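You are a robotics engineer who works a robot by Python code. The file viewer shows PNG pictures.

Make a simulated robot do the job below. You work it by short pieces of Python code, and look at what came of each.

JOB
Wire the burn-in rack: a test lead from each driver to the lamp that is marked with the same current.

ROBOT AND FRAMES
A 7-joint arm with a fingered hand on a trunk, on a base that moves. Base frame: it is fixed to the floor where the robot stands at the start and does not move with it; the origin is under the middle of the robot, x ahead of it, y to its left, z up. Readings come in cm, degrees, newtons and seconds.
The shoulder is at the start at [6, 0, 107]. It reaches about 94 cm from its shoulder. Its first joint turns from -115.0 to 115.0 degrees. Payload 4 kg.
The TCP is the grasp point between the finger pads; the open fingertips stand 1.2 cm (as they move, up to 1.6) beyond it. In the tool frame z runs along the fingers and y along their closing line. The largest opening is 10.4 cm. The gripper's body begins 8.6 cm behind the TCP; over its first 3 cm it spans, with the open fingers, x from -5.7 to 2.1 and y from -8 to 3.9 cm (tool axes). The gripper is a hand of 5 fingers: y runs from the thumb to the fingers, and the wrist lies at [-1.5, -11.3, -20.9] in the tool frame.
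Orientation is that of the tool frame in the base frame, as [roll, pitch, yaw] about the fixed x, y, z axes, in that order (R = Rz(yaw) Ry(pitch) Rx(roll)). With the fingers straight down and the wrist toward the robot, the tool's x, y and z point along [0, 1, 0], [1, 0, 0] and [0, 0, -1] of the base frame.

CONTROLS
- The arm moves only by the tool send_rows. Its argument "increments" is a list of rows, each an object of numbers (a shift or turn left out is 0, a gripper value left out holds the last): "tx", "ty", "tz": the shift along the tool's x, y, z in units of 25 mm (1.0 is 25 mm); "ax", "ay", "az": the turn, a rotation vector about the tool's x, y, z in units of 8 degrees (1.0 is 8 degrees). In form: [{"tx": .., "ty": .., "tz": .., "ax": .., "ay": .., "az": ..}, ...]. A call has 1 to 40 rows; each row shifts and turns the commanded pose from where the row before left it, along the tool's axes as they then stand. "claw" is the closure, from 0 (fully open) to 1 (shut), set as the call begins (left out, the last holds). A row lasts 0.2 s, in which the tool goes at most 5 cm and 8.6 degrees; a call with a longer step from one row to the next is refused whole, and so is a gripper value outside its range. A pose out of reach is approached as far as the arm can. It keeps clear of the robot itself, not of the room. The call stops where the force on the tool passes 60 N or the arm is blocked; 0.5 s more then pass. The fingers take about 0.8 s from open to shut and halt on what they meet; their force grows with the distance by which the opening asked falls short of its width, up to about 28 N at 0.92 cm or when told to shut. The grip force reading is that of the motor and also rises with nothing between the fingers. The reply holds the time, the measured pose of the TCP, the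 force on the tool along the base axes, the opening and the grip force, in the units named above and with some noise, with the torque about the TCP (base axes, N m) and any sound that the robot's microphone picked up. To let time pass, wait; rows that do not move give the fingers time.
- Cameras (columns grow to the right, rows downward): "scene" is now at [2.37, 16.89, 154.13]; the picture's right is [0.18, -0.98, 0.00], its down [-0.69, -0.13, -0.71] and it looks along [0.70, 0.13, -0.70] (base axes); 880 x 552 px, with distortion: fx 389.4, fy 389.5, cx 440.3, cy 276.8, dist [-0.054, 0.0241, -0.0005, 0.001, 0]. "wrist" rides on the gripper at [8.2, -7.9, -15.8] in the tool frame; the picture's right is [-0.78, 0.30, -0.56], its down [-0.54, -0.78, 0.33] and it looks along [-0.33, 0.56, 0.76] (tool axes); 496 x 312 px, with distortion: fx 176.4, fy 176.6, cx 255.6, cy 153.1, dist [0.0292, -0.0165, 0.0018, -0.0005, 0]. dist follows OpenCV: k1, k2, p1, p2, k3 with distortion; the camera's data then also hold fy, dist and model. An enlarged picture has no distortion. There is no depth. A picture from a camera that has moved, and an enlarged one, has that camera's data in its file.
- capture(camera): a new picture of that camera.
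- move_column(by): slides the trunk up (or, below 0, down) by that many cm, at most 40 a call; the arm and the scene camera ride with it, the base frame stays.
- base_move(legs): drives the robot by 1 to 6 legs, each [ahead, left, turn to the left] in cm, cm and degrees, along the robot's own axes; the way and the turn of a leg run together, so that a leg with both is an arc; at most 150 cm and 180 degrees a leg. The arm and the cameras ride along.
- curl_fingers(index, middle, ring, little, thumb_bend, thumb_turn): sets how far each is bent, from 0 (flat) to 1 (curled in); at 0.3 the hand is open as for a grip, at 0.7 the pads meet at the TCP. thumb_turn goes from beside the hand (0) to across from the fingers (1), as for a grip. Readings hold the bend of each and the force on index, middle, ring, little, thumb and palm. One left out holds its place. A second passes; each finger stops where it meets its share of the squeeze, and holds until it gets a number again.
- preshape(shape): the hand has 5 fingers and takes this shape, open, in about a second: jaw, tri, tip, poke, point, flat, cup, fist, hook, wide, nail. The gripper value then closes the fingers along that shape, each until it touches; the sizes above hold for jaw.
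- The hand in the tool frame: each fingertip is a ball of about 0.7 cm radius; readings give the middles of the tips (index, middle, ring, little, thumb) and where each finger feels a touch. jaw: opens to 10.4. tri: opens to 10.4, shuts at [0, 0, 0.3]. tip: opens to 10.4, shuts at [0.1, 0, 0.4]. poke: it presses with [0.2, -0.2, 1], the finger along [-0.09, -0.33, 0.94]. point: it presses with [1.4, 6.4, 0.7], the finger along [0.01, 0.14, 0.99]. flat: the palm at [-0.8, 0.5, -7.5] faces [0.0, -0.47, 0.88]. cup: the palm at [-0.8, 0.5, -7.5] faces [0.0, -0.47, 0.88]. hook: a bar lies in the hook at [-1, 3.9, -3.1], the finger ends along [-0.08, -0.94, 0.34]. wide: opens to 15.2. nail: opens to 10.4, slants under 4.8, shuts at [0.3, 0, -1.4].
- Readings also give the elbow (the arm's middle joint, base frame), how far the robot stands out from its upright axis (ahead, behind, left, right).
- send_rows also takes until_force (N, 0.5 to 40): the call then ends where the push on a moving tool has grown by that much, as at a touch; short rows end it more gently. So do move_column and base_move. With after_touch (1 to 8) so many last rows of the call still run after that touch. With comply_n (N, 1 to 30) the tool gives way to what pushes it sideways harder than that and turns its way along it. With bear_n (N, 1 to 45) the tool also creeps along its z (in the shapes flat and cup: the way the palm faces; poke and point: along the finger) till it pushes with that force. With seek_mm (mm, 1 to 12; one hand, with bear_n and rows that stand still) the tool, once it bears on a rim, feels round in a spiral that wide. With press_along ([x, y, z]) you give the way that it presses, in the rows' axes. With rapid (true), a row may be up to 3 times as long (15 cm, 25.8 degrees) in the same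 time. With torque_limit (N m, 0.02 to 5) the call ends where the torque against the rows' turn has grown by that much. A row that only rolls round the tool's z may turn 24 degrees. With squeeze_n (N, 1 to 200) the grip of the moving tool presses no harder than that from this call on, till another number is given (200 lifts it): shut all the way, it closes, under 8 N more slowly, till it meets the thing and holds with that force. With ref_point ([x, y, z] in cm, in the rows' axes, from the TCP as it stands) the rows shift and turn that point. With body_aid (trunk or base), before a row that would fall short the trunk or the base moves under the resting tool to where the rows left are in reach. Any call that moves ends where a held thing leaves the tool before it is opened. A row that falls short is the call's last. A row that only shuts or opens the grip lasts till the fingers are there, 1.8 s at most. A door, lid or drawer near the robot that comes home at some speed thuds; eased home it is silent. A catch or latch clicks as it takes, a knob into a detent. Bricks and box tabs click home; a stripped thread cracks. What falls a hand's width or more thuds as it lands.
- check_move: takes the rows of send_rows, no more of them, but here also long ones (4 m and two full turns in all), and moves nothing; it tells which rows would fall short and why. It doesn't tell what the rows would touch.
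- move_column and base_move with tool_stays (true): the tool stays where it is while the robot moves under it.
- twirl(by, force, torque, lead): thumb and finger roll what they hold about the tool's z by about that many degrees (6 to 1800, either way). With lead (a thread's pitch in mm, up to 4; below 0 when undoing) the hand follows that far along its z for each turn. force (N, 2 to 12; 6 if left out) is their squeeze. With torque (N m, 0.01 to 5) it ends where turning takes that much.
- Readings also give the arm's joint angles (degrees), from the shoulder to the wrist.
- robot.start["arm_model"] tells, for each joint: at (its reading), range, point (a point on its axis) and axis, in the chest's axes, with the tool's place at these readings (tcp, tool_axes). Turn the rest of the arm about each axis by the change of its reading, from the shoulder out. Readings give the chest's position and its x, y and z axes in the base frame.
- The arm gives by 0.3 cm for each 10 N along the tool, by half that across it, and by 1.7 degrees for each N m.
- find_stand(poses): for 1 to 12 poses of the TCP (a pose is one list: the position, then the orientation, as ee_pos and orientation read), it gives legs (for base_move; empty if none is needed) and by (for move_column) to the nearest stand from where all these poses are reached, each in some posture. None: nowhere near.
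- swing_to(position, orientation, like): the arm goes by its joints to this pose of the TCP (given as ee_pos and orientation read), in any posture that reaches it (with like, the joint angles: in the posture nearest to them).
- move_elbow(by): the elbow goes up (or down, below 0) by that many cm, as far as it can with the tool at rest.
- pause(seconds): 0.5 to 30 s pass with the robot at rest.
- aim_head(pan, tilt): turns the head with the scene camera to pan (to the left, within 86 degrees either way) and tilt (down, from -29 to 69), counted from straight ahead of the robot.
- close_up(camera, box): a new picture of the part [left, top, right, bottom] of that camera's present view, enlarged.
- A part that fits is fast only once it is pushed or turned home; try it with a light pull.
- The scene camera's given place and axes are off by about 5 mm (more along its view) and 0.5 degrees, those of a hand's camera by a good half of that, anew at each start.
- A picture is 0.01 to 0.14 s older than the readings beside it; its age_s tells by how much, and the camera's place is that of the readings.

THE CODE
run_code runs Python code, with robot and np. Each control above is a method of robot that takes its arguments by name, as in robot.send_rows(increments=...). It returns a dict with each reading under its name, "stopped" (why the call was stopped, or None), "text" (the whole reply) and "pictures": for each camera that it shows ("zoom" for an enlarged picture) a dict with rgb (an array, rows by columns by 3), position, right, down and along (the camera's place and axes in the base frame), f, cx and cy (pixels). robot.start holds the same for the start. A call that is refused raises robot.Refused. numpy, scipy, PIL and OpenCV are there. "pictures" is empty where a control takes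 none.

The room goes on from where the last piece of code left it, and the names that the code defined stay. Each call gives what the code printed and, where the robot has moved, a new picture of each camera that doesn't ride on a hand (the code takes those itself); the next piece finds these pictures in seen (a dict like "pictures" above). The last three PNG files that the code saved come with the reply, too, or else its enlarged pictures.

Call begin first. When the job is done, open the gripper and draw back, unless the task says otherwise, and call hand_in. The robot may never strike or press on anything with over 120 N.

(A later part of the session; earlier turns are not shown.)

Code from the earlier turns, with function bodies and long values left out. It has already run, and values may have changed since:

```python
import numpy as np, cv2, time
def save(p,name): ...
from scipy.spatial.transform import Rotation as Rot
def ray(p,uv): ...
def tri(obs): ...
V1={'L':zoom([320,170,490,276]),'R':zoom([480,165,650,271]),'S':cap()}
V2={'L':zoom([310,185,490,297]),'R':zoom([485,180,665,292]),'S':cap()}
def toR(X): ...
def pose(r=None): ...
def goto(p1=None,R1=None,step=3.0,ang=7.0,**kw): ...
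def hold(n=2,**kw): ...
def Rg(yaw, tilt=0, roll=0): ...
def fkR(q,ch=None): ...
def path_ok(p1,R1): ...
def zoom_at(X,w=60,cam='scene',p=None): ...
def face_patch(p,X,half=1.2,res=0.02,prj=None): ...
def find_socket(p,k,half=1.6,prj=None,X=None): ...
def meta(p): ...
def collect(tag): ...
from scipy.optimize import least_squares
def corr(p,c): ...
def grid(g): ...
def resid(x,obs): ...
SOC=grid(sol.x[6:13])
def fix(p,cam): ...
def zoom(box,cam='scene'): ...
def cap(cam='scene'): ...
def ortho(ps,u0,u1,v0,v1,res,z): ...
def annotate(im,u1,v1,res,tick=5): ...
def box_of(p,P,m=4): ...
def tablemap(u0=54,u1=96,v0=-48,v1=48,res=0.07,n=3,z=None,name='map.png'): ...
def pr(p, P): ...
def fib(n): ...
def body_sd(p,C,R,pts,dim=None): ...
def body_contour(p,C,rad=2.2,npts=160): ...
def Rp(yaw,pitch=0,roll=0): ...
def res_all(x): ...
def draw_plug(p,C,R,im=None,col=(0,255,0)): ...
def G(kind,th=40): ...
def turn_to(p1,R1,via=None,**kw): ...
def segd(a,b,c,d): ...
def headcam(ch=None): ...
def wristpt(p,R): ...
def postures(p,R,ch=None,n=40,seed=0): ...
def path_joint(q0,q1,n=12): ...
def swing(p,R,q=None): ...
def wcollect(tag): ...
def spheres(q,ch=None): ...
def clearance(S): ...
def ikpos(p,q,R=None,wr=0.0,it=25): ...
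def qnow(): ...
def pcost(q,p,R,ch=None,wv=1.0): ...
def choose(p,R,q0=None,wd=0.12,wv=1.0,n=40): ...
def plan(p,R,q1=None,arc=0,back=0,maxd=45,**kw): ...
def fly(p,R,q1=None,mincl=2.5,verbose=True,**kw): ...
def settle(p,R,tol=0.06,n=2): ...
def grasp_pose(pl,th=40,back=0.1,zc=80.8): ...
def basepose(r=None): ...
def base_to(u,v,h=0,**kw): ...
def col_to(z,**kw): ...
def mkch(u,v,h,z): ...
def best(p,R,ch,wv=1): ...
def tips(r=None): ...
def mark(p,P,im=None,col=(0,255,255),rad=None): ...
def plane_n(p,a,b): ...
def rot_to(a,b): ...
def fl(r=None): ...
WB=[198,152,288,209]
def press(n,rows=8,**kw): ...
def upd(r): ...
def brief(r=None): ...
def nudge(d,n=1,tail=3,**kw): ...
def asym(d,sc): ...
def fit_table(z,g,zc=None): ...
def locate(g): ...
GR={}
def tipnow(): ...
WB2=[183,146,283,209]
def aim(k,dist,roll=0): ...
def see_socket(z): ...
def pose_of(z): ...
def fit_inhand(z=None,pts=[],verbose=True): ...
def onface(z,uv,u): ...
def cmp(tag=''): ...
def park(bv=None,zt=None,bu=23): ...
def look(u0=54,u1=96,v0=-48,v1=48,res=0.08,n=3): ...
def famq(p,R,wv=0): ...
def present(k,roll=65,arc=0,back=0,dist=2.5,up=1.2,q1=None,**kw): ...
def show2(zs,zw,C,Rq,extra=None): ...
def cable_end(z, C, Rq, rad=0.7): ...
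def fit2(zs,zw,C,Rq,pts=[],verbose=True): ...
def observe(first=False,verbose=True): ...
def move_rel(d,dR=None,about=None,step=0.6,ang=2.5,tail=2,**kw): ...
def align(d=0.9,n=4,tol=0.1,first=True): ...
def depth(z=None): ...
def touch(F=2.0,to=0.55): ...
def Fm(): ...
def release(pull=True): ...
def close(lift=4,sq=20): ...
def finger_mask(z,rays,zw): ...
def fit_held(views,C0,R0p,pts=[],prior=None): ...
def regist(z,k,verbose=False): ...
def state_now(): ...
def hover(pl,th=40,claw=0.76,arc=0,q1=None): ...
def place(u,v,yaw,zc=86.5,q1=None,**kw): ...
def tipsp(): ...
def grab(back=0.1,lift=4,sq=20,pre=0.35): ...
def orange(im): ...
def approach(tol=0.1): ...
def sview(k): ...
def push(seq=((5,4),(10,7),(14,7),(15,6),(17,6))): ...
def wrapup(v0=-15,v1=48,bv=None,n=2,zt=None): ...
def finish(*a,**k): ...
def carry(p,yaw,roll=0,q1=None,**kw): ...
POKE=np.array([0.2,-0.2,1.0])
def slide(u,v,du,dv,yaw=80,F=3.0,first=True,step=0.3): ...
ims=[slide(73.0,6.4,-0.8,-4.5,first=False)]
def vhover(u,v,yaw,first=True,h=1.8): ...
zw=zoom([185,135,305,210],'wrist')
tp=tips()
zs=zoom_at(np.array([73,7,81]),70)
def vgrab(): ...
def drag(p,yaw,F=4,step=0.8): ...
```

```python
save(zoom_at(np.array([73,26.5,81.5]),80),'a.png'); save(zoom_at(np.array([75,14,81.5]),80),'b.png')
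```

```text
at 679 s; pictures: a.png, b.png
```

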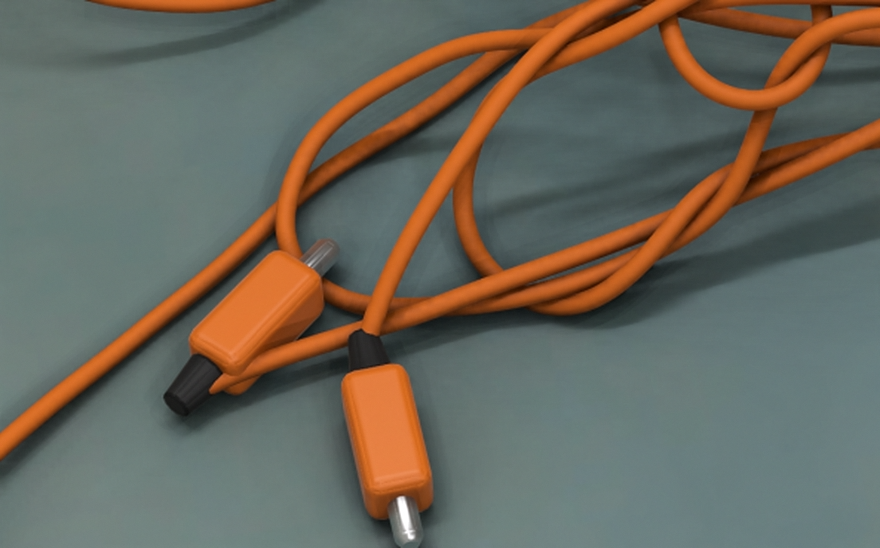

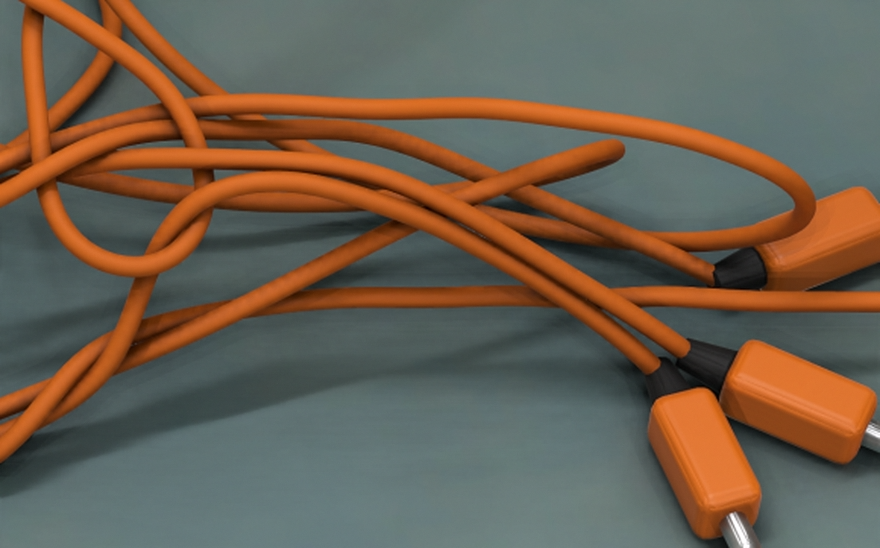

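```python
def setdown():
    nudge([0,0,-(pose()[0][2]-80.7)],n=int(6+(pose()[0][2]-81)*4),tail=0,until_force=2); hold(1); print('down',brief()); hold(4,claw=0.78); nudge([0,0,7],n=6,tail=1)
drag([69,-6,82.5],78,F=3); drag([68.5,-10,82.5],85,F=3)
setdown(); park(); look(54,96,-20,46,0.075,2)
```

```text
p=[69.01 -6.04 82.51] F=[0.  0.9 0. ] gap=0.7 ff=18.9,18.7 [  83.   39.   57.  119.   98.  -14. -133.]
p=[68.47 -9.96 82.44] F=[ 0.4  0.8 -0.4] gap=0.7 ff=18.9,18.7 [  94.   52.   68.  113.  109.  -23. -163.]
down p=[ 68.44 -10.09  81.16] F=[0.8 0.9 0.9] gap=0.69 ff=19.1,18.6
at 701 s; pictures: scene, map.png
```

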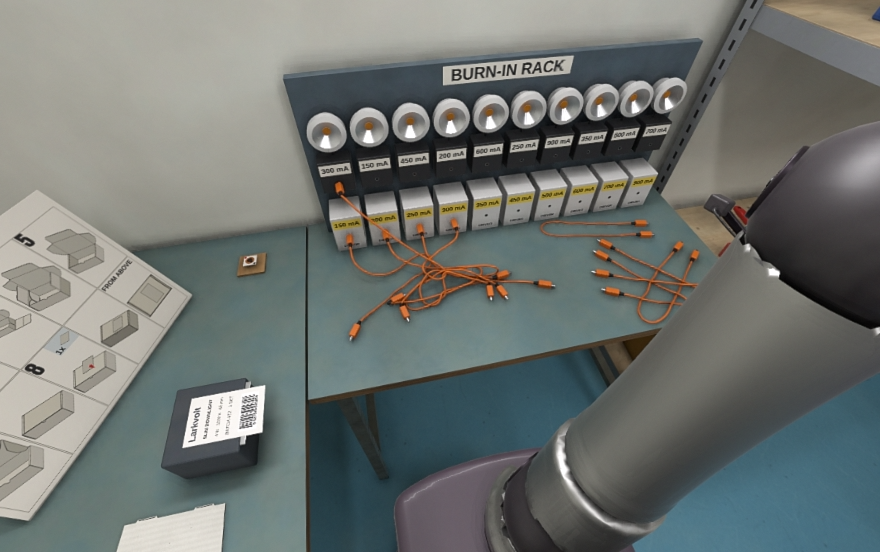

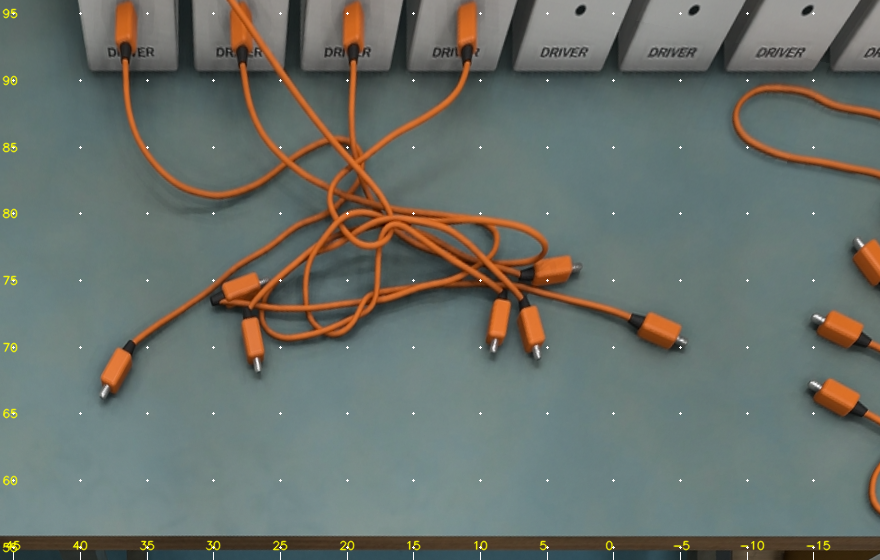

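```python
save(zoom_at(np.array([76,20,82.5]),75),'a.png'); save(zoom_at(np.array([75,16,82]),150),'b.png')
```

```text
at 701 s; pictures: a.png, b.png
```

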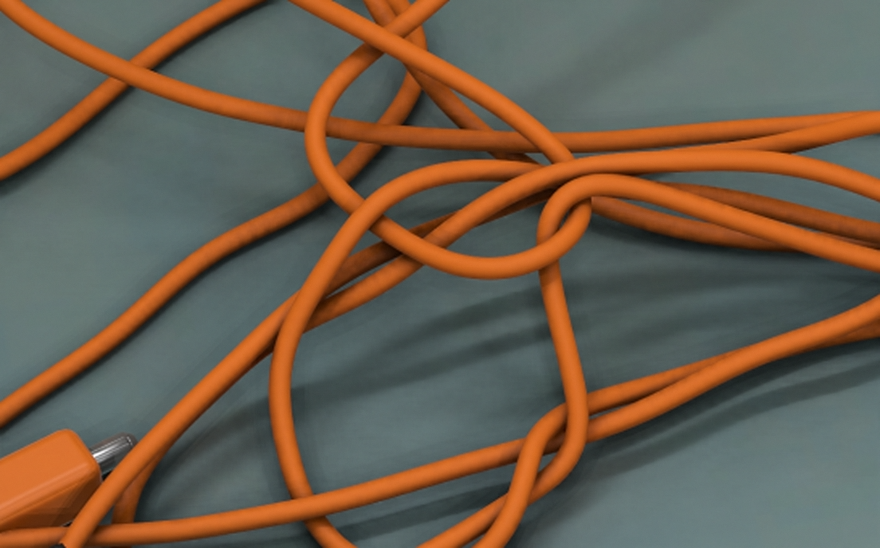

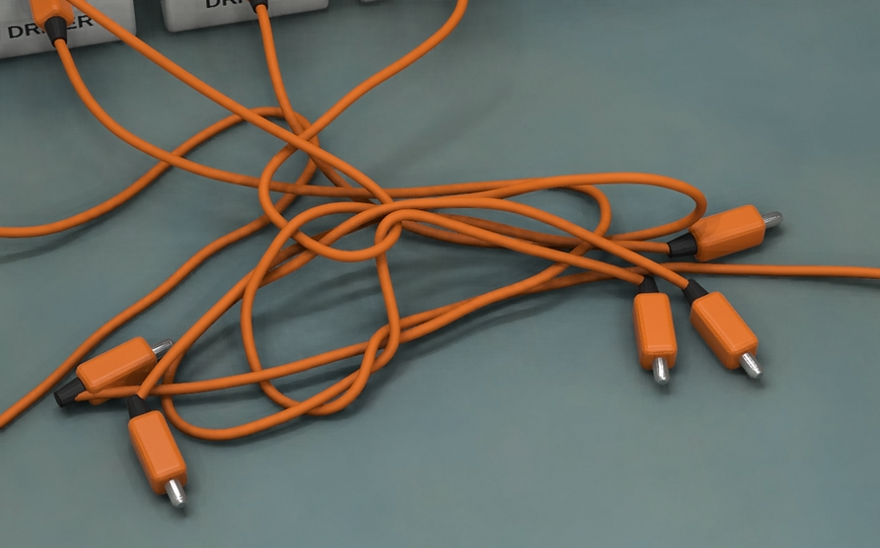

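```python
TA=zoom_at(np.array([75,21,82.]),85)
print(base_to(23,-4)) if min(clearance(spheres(qnow(),mkch(23,-4,0,100))))>5 else park(-4)
upd(robot.aim_head(pan=10,tilt=50))
TB=zoom_at(np.array([75,21,82.]),85); save(TA,'a.png'); save(TB,'b.png')
```

```text
base [23.06 -3.85 -0.25]
at 706 s; pictures: scene, a.png, b.png
```

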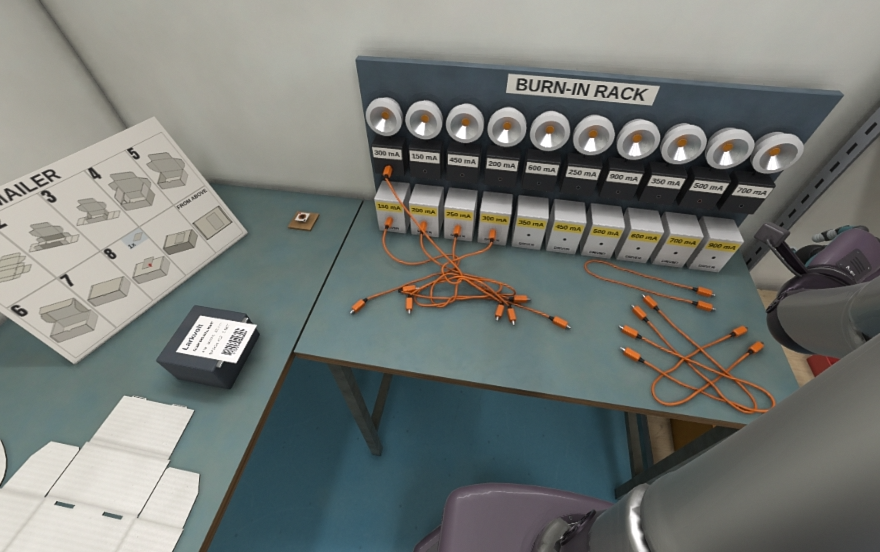

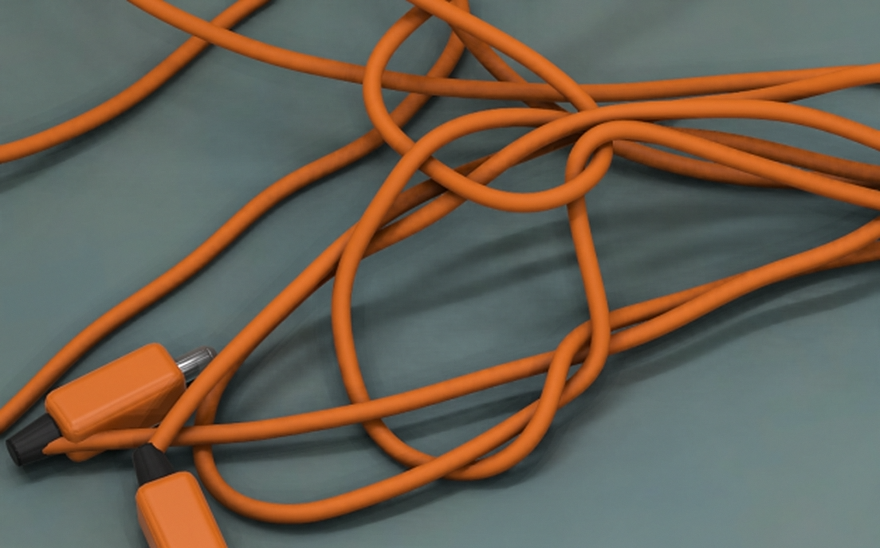

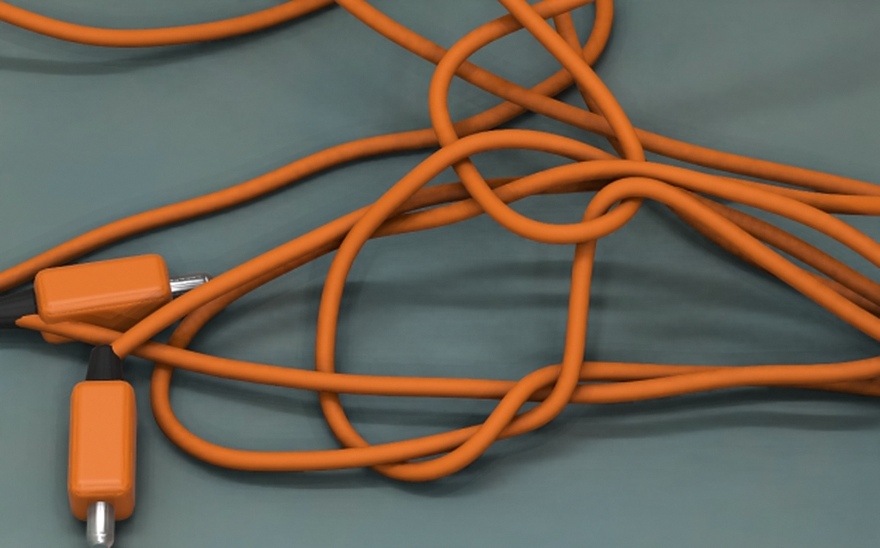

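```python
def dense(P,n=25):
    P=np.array(P,float); return np.vstack([np.linspace(a,b,n,endpoint=False) for a,b in zip(P[:-1],P[1:])])
def curve3(za,A,zb,B):
    Bd=dense(B); vb=ray(zb,Bd); out=[]; base=zb['position']-za['position']
    for a in A:
        n=np.cross(ray(za,a)[0],base); d=np.abs(vb@n/np.linalg.norm(n)); 
        c=[toR(tri([(za,a),(zb,Bd[i])])[0]) for i in np.argsort(d)[:6]]
        c=[x for x in c if 79.6<x[2]<90] or c; out.append(c[0])
    return np.array(out)
print('E',curve3(TA,[(450,130),(415,160),(380,205),(355,250),(342,300),(343,350),(357,395),(385,440),(420,461)],TB,[(520,137),(465,148),(420,175),(375,215),(345,255),(329,305),(325,360),(330,405),(350,442),(390,468)]))
print('F2',curve3(TA,[(577,215),(590,265),(600,320),(595,360)],TB,[(595,215),(583,255),(578,310),(573,365),(560,400),(530,420)]))
print('B',curve3(TA,[(330,260),(270,320),(215,375),(175,425)],TB,[(400,205),(350,222),(280,252),(210,290),(150,325),(120,348)]))
print('Ctip',curve3(TA,[(375,70),(385,125),(440,175)],TB,[(470,42),(445,70),(439,105),(450,150),(475,190),(510,220)]))
save({'rgb':np.zeros((8,8,3))},'n.png')
```

```text
E [[78.01 20.14 82.85]
 [76.91 21.08 83.4 ]
 [76.29 21.95 82.89]
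 [75.75 22.6  82.25]
 [75.06 23.03 81.58]
 [74.35 23.17 80.81]
 [73.46 23.06 80.39]
 [72.49 22.67 80.03]
 [71.62 22.1  80.3 ]]
F2 [[75.23 18.03 82.79]
 [74.28 17.97 82.31]
 [73.47 17.94 81.49]
 [72.77 18.2  81.1 ]]
B [[75.41 23.17 82.49]
 [74.2  24.63 82.43]
 [73.69 25.89 81.61]
 [72.8  26.87 81.36]]
Ctip [[79.48 21.43 83.45]
 [78.26 21.46 83.07]
 [76.59 20.63 83.18]]
at 706 s; pictures: n.png
```

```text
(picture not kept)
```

```python
park(16); upd(robot.aim_head(pan=-5,tilt=48)); hold(4,claw=0.76)
GR.update(th=38,k=10,roll=66); Cc=SOC[10]+[-1.36,0,0]
def fit_seated(k,roll0=50):
    z=zoom_at(SOC[k]+[-1.4,0,0],50); c=body_contour(z,SOC[k]+[-1.36,0,0]); out=[]
    for r0 in (0,30,60):
        s=least_squares(lambda x:asym(body_sd(z,SOC[k]+[-1.34-x[1],0,0],Rp(0,0,x[0]),c)/0.03,2),[r0,0],x_scale=[30,1]); out.append((s.cost,s.x[0]%90,s.x[1]))
    return min(out),z
print(fit_seated(10)[0])
R=Rg(0,38,66); Rpl=R@G('n',38).T; p=Cc-Rpl@np.array([0.45,0.05,-0.25])
pre=p-5*R[:,2]+[-1,0,1]; fly(pre,R,famq(pre,R,1)); goto(p-2.5*R[:,2],R,step=1); goto(p,R,step=0.4,until_force=3); hold(2); print(brief())
zw=zoom(WB2,'wrist'); zs=zoom_at(Cc,50); save({'rgb':np.hstack([mark(zs,tips(),rad=0.7)[118:430,220:660],mark(zw,tips(),rad=0.7)])},'w.png')
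```

```text
base [22.94 15.35  0.35]
(np.float64(508.9944608014933), np.float64(52.79545989161199), np.float64(-0.02594105837608927))
fly 3 clear 4.6 low 95.2 [ 37.  44.  71.  93. 130. -39. -14.]
p=[92.37 35.88 96.53] F=[-0.3 -0.3  0.1] gap=2.61 ff=0.0,0.0
at 721 s; pictures: scene, w.png
```

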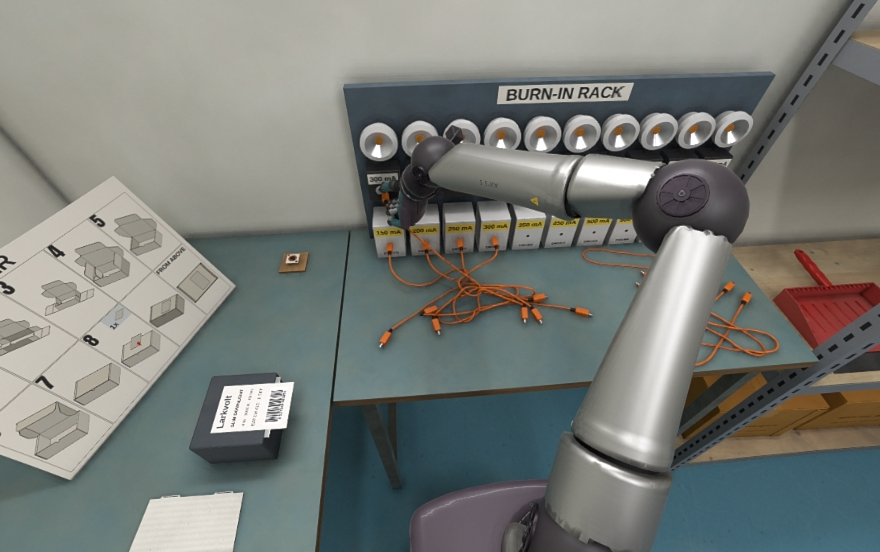

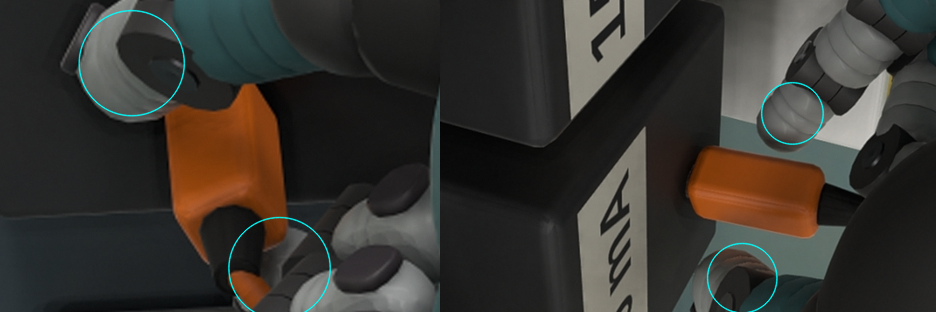

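```python
move_rel(np.array([0,0,0.1]),Rot.from_euler('x',-10,degrees=True).as_matrix(),Cc)
hold(6,claw=1.0,squeeze_n=8); hold(5,claw=1.0,squeeze_n=200); print(brief())
for i in range(12):
    nudge([-0.2,0,0],n=2,tail=2); print(brief())
    if pose()[0][0]<91.0 or Fm()[0]>22: break
save(zoom(WB2,'wrist'),'w.png')
```

```text
p=[92.28 35.86 96.64] F=[-0.   0.2 -0.2] gap=0.65 ff=27.0,26.8
p=[92.29 35.9  96.59] F=[ 3.6 -0.1 -0.5] gap=0.64 ff=27.1,26.4
p=[92.21 35.86 96.54] F=[ 7.3 -0.3  0.5] gap=0.64 ff=26.4,25.7
p=[91.9  35.92 96.58] F=[8.  0.3 0.1] gap=0.62 ff=25.9,26.1
HEARD 729.6 pop
p=[91.38 35.91 96.61] F=[ 0.3 -0.6  0.2] gap=0.56 ff=37.4,34.8
p=[91.4  35.88 96.61] F=[-0.  -0.3  0.4] gap=0.78 ff=26.2,26.5
p=[91.21 35.89 96.49] F=[ 0.1 -0.7  0.1] gap=0.23 ff=0.0,0.0 stop=stopped in row 4: the held thing left the tool; the commande
p=[90.9  35.9  96.68] F=[ 0.1 -0.1 -0. ] gap=0.0 ff=0.1,0.0
at 734 s; pictures: scene, w.png
```

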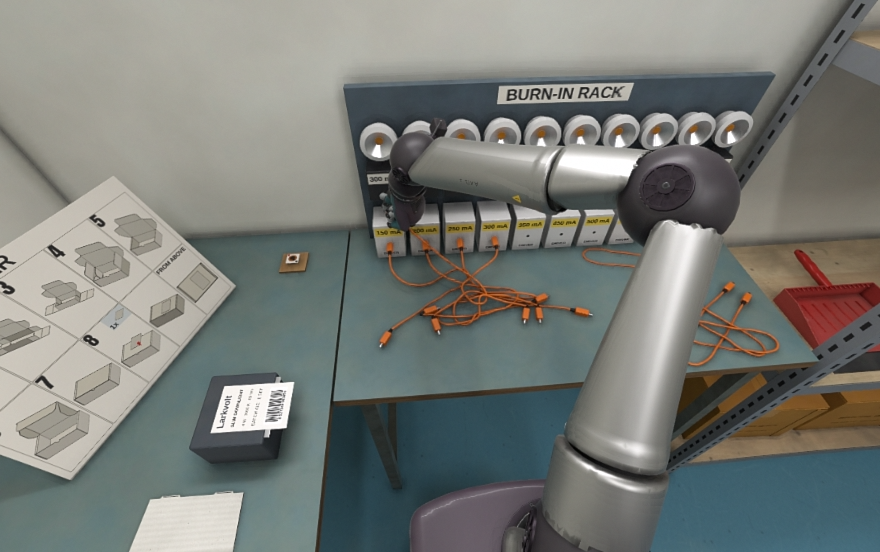

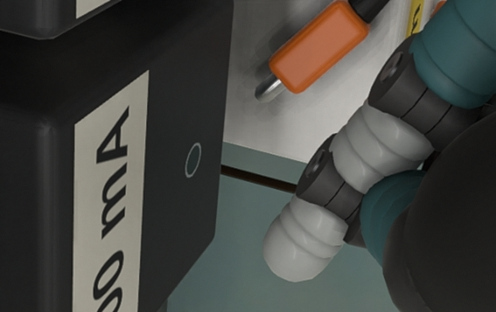

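```python
nudge([-4,0,2],n=4,tail=0); hold(4,claw=0.76,squeeze_n=20); park(); save(zoom_at(np.array([88,31,88.]),110),'a.png')
```

```text
at 743 s; pictures: scene, a.png
```

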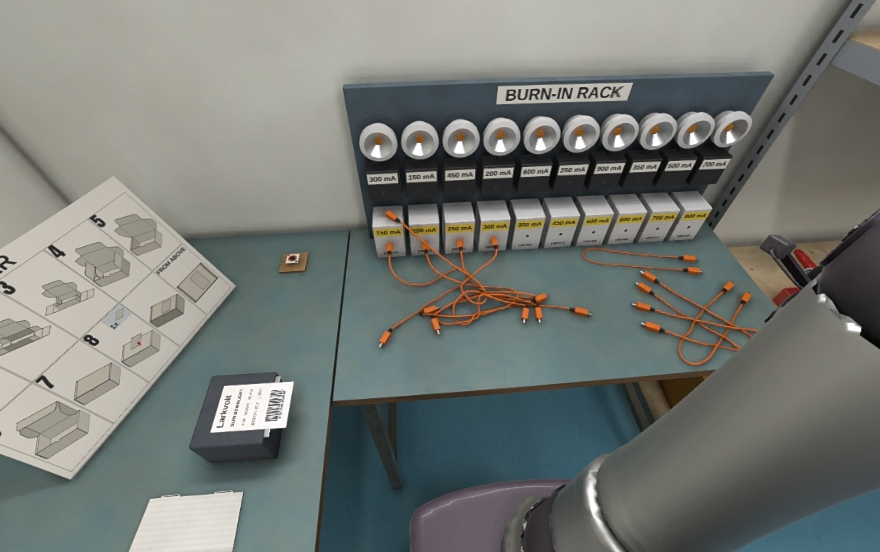

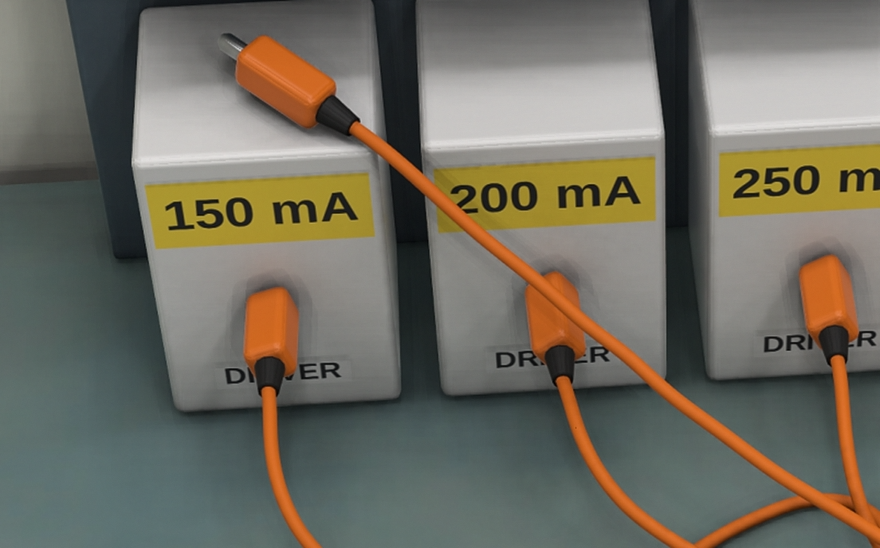

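```python
print('driver top',toR(tri([(fix(V1['L'],'scene'),(84,360)),(fix(V2['L'],'scene'),(34,341))])[0]))
z=zoom_at(np.array([92.7,35.2,90.6]),60); x,qy=fit_table(z,(92.7,35.2,42),90.6); print(x,qy)
GR.update(th=52,pl=x); gp,gR=grasp_pose(x,52,0.25,zc=90.92); hold(3,claw=0.79)
pre=gp+[0,0,1.2]-6*gR[:,2]; fly(pre,gR,famq(pre,gR),mincl=1.5); goto(gp+[0,0,1.2]-2*gR[:,2],gR,step=0.8,until_force=3); goto(gp+[0,0,1.0],gR,step=0.3,until_force=3); hold(2); print(brief())
zw=zoom_at(np.r_[x[:2],91],100,'wrist'); xw,qy=fit_table(zw,x,90.78); print(xw,qy); tp=tips(); tp[:,2]=90.8
save({'rgb':mark(zw,tp,draw_plug(zw,np.r_[xw[:2],90.78],Rp(xw[2])),rad=0.7)},'w.png')
```

```text
driver top [91.35 39.36 89.71]
[93.52 35.18 43.83] 0.775
fly 2 clear 2.9 low 94.8 [ 20.  37.  48. 104.  60. -37.  -4.]
STOPPED stopped in row 6: the force on the tool changed by as much as was asked; the commanded pose now lies on the row's line, as far along as the tool got
p=[92.58 34.15 92.66] F=[-3.1  0.1 -2.6] gap=2.15 ff=5.3,0.0
[93.14 35.14 53.92] 0.575
at 753 s; pictures: scene, w.png
```

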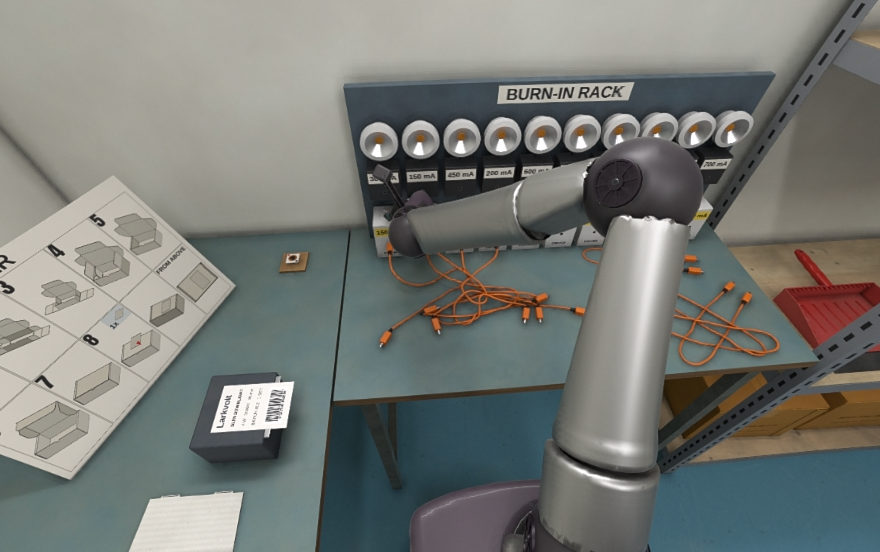

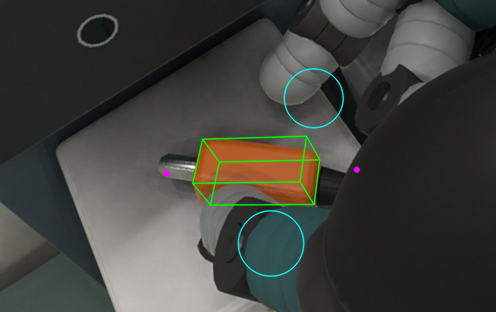

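```python
nudge([-0.25,0,-1.1],n=5,tail=2,until_force=4); print(brief())
x=np.array([93.35,35.15,44]); gp,gR=grasp_pose(x,52,0.4,zc=90.92); print(gp)
goto(gp+[0,0,0.3],gR,step=0.15,until_force=3); hold(2); print(brief())
zw=zoom(WB,'wrist'); save({'rgb':mark(zw,tips(),rad=0.7)},'w.png')
```

```text
p=[92.59 34.03 91.53] F=[-0.4  0.1 -0. ] gap=2.0 ff=0.0,0.0
[92.94 34.61 91.07]
p=[92.82 34.7  91.3 ] F=[-0.3  0.3 -0. ] gap=2.0 ff=0.0,0.0
at 756 s; pictures: scene, w.png
```

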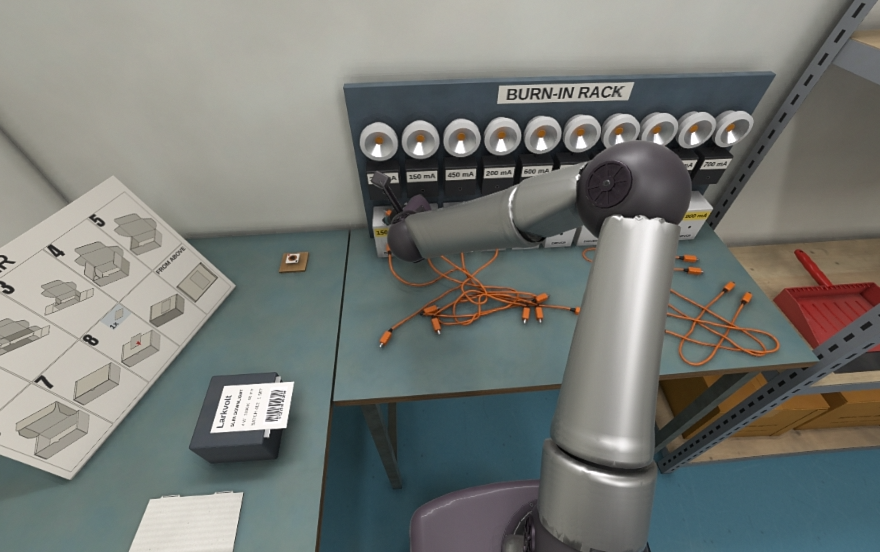

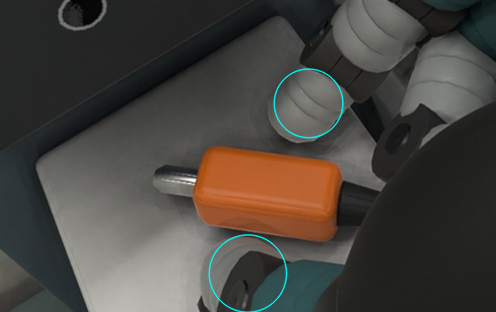

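```python
nudge([0,0,-0.8],n=8,tail=0,until_force=3); hold(2); print(brief()); close(0)
nudge([-0.3,-0.1,0.5],n=2,tail=0); nudge([-3,-1.5,0.3],n=5,tail=0); nudge([-2.5,-1.5,2.5],n=4,tail=1); print(brief())
GR['th']=45
def carry2(p,yaw,roll=0,q1=None,**kw):
    R=Rg(yaw,GR['th'],roll); p=np.array(p,float); fly(p,R,famq(p,R) if q1 is None else q1,maxd=20,**kw); print(brief())
carry2([85,16,94],15); carry2([83,2,92],0)
save(zoom_at(np.array([77,12,82]),170),'a.png'); save(zoom(WB,'wrist'),'w.png')
```

```text
p=[92.81 34.61 91.13] F=[-0.7 -0.   0.9] gap=1.9 ff=0.1,2.4
closed p=[92.86 34.71 91.16] F=[-0.1 -0.1  0.1] gap=0.83 ff=9.1,9.1
in hand [ 0.67 -0.22 -0.57] rpy [ 1. -0.  6.] cost 12 mid [ 0.33  0.01 -0.13] lag [-0.02 -0.09  0.02]
p=[87.06 31.61 94.66] F=[0.3 0.3 0.1] gap=0.83 ff=9.0,9.0
fly 2 clear 4.9 low 92.8 [ 18.  26.  35. 112.  81. -47.  -3.]
p=[85.05 15.99 94.06] F=[-0.  -0.1  0.2] gap=0.63 ff=8.3,8.4
fly 1 clear 6.0 low 90.8 [ 29.  28.  31. 113.  78. -47.   2.]
p=[83.18  1.95 91.96] F=[ 0.5 -0.  -0.4] gap=0.43 ff=9.5,9.3
at 769 s; pictures: scene, a.png, w.png
```

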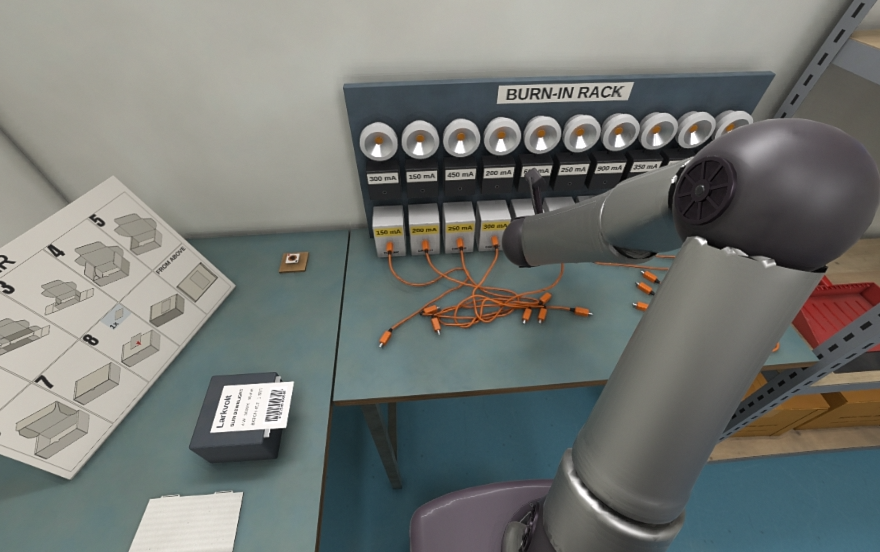

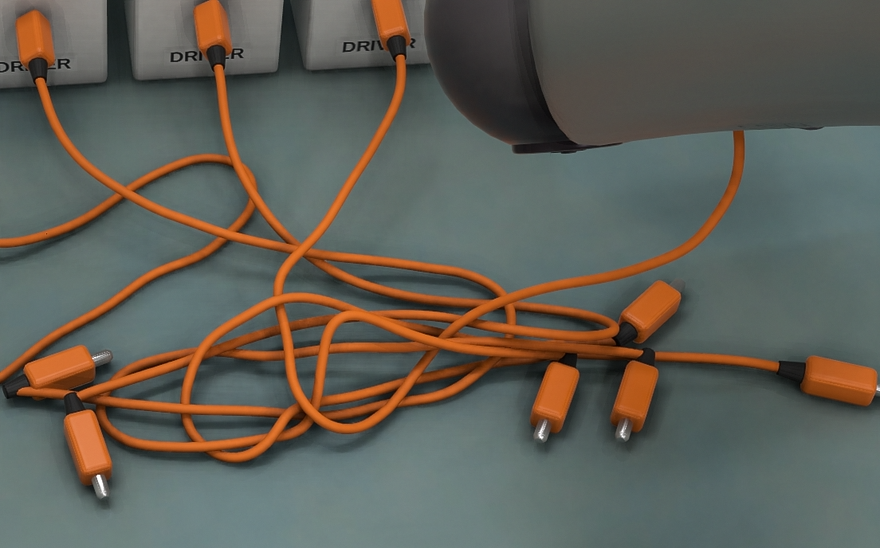

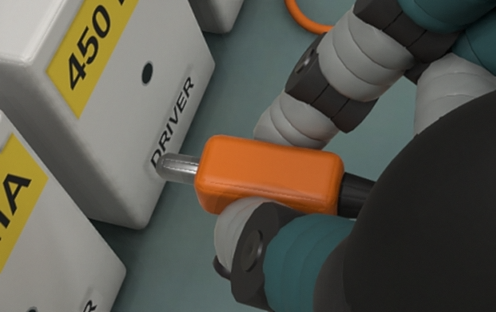

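```python
ims=[]
def snap_(c=(75,12,82),w=190): 
    z=zoom_at(np.array(c,float),w); return cv2.resize(z['rgb'],None,fx=.7,fy=.7,interpolation=cv2.INTER_AREA)
carry2([78,-11,89],-25,q1=[50,45,45,105,95,-60,10]); ims.append(snap_())
carry2([69,-13,88],-45,q1=qnow()); ims.append(snap_())
save({'rgb':np.hstack(ims)},'a.png'); save(cap('wrist'),'w.png')
```

```text
fly 1 clear 7.6 low 87.8 [ 45.  38.  40. 109.  79. -64.   7.]
p=[ 78.08 -11.01  89.04] F=[0.3 0.4 0.2] gap=0.68 ff=10.0,10.1
fly 1 clear 6.8 low 86.8 [ 46.  36.  39. 115.  90. -74.  18.]
p=[ 69.14 -13.09  88.03] F=[0.  0.5 0.2] gap=0.64 ff=14.8,14.6
at 773 s; pictures: scene, a.png, w.png
```

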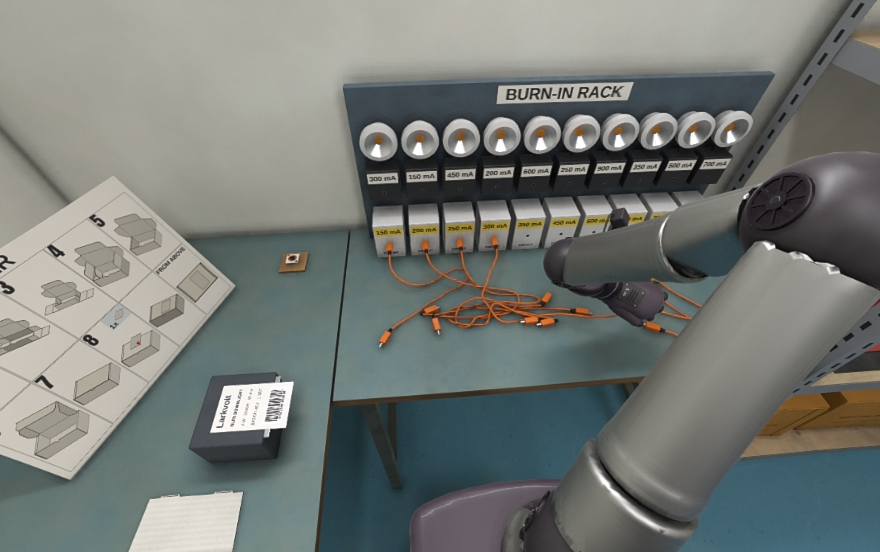

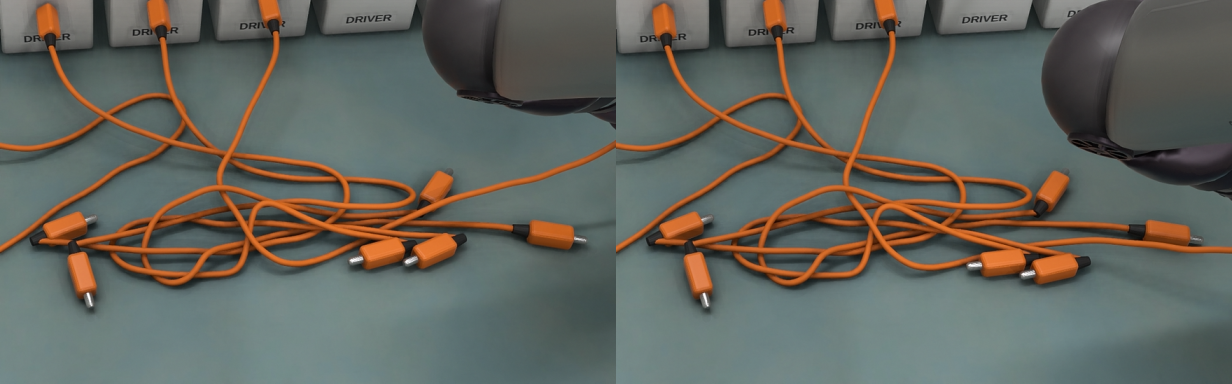

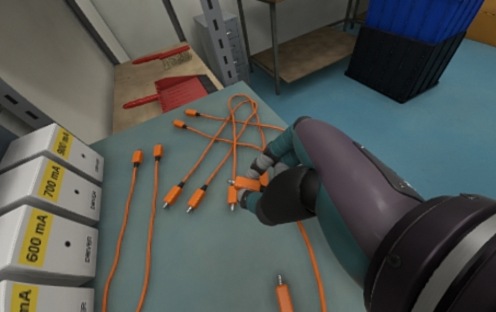

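```python
carry2([65.5,-10,85],-60,q1=qnow()); setdown(); park(); look(56,94,-20,42,0.06,2)
```

```text
fly 1 clear 3.8 low 83.8 [ 39.  42.  38. 113. 101. -84.  31.]
p=[65.56 -9.86 84.99] F=[-0.1 -0.  -0.4] gap=0.62 ff=9.6,9.5
down p=[ 65.48 -10.    81.15] F=[ 0.1 -0.3 -0.1] gap=0.49 ff=9.6,9.7
at 793 s; pictures: scene, map.png
```

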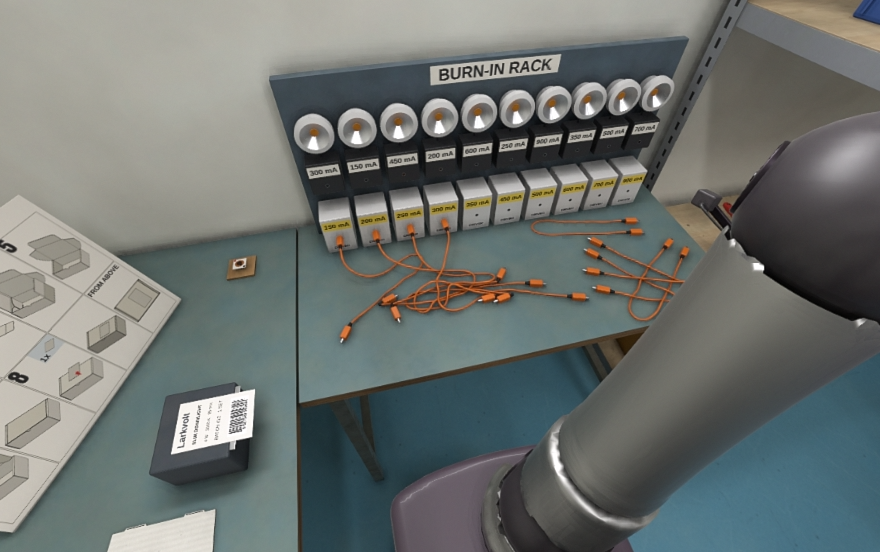

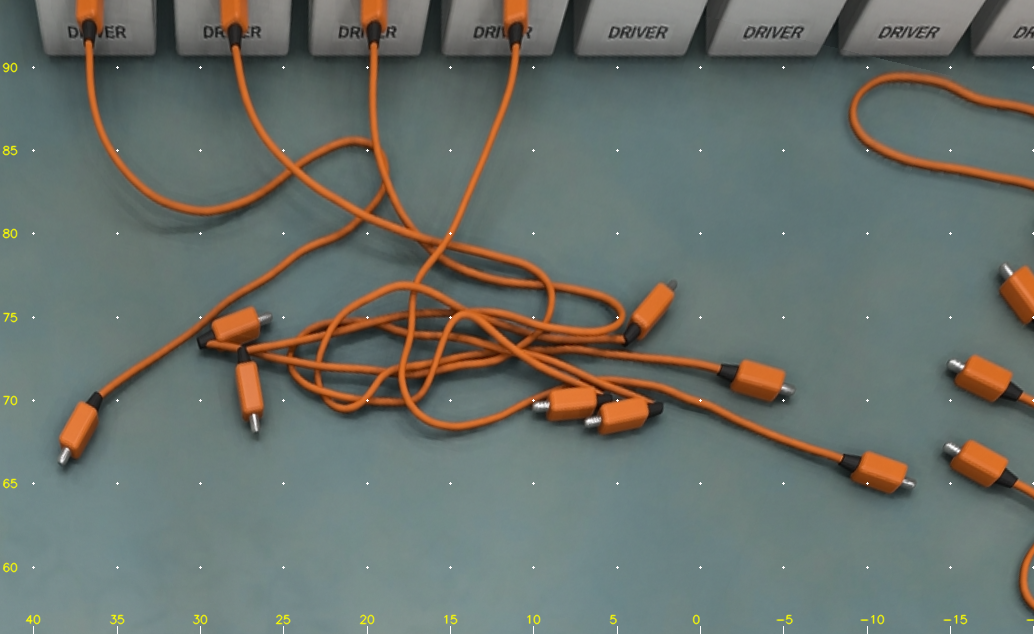

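```python
save(zoom_at(np.array([73,19,81]),85),'a.png'); save(zoom_at(np.array([72,7,81]),75),'b.png')
```

```text
at 793 s; pictures: a.png, b.png
```

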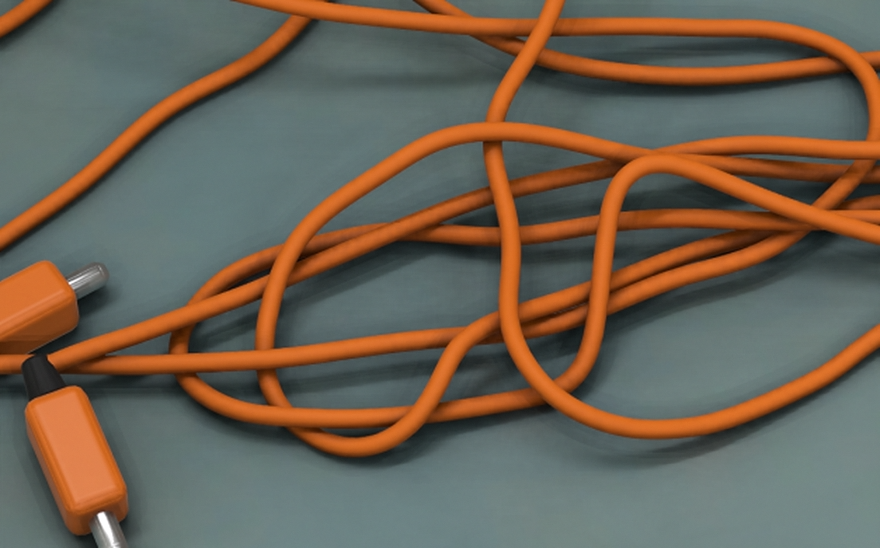

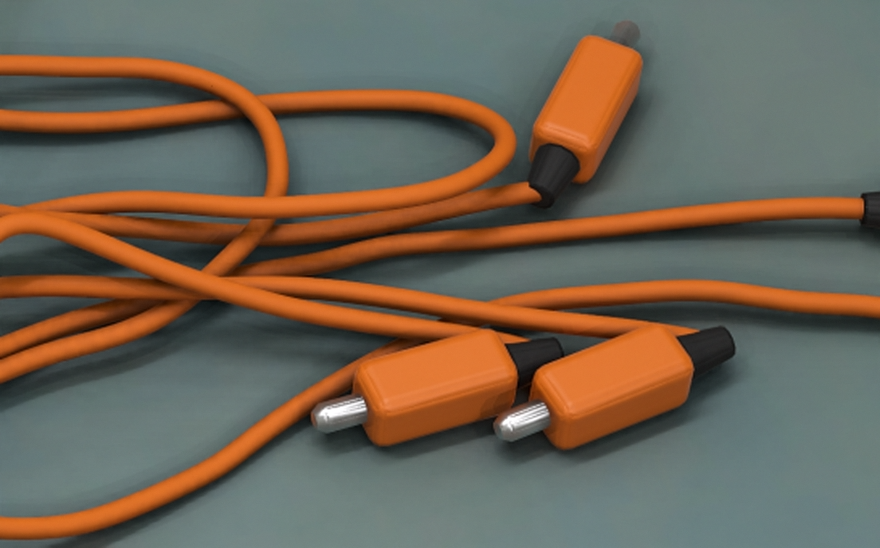

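```python
x=locate((65.7,-11,-105)); print(base_to(10,8)); upd(robot.aim_head(pan=0,tilt=44)); hold(3,claw=0.76)
gp,gR=vhover(x[0],x[1],x[2]+180); z=zoom_at(np.r_[x[:2],80.9],90,'wrist'); xw,qy=fit_table(z,x,80.8); print(xw,qy)
nudge(np.r_[(xw-x)[:2]/2,0],tail=1); vgrab(); nudge([0,0,3],n=4,tail=0)
ims=[]
carry2([62,-9,90],65,q1=qnow()); ims.append(snap_((72,10,82),170))
carry2([53,-4,92],45,q1=qnow()); ims.append(snap_((72,10,82),170))
save({'rgb':np.hstack(ims)},'a.png')
```

```text
locate [  65.6   -10.69 -109.77] 0.93
[9.83 7.85 0.15]
fly 4 clear 7.8 low 87.8 [  71.   43.   67.  104.  103.  -36. -126.]
[  65.57  -10.69 -109.24] 0.8125
touch p=[ 65.77 -10.73  81.24] F=[ 0.4  0.3 -0.2] gap=2.42 ff=0.0,0.1
closed p=[ 65.76 -10.76  81.19] F=[0.1 0.2 0.2] gap=0.89 ff=19.2,18.9
fly 1 clear 4.1 low 84.1 [  74.   35.   68.  112.  104.  -35. -116.]
p=[62.01 -8.99 90.05] F=[ 0.2  0.4 -0.8] gap=0.89 ff=17.7,17.7
fly 2 clear 9.0 low 89.0 [ 87.   9.  82. 127. 119. -35. -96.]
p=[53.1  -3.95 92.04] F=[0.4 0.1 0. ] gap=0.87 ff=17.9,17.6
at 817 s; pictures: scene, a.png
```

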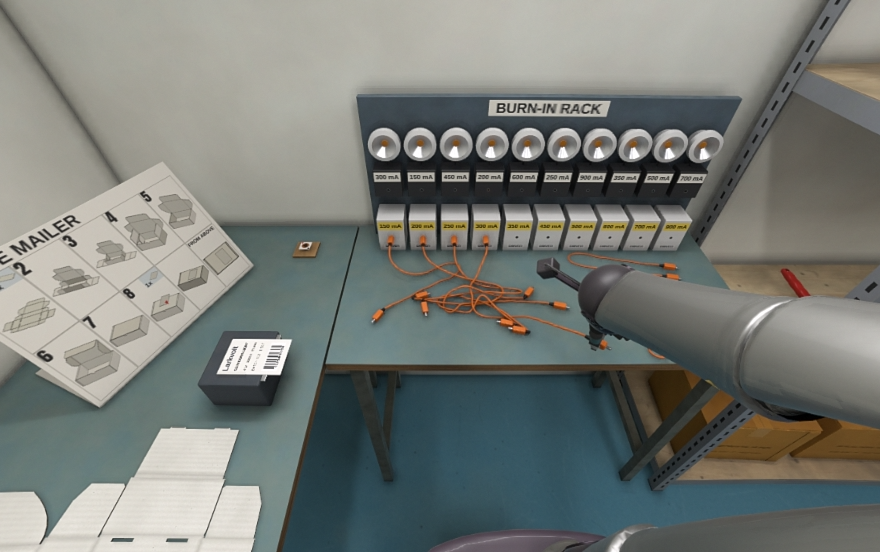

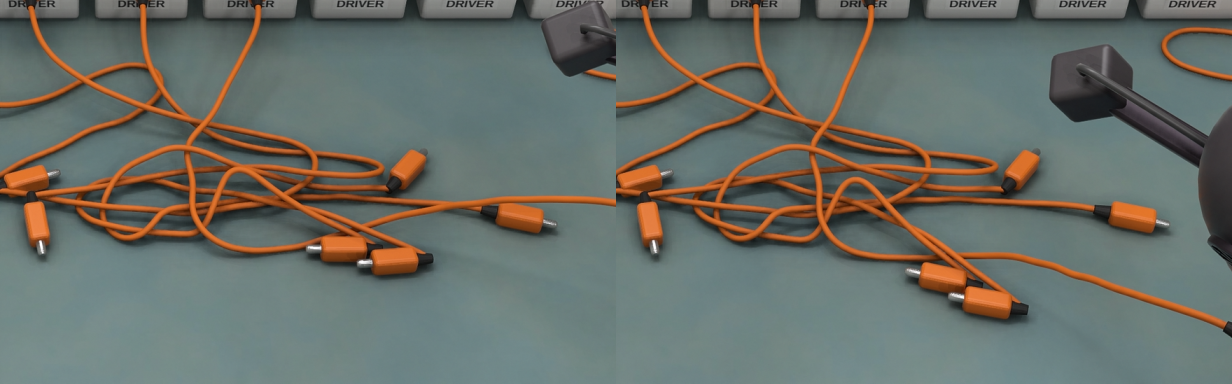

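```python
ims=[]
r=goto([54,-2,102],step=1.0,until_force=2.5); print(brief()); ims.append(snap_((70,10,84),170))
r=goto([55,0,109],step=1.0,until_force=2.5); print(brief()); ims.append(snap_((70,10,84),170))
save({'rgb':np.hstack(ims)},'a.png')
```

```text
p=[ 53.83  -1.9  102.05] F=[ 0.5  0.8 -0.5] gap=0.86 ff=17.8,17.7
p=[ 55.03  -0.14 109.  ] F=[-0.5 -0.3 -0.5] gap=0.88 ff=18.6,18.5
at 826 s; pictures: scene, a.png
```

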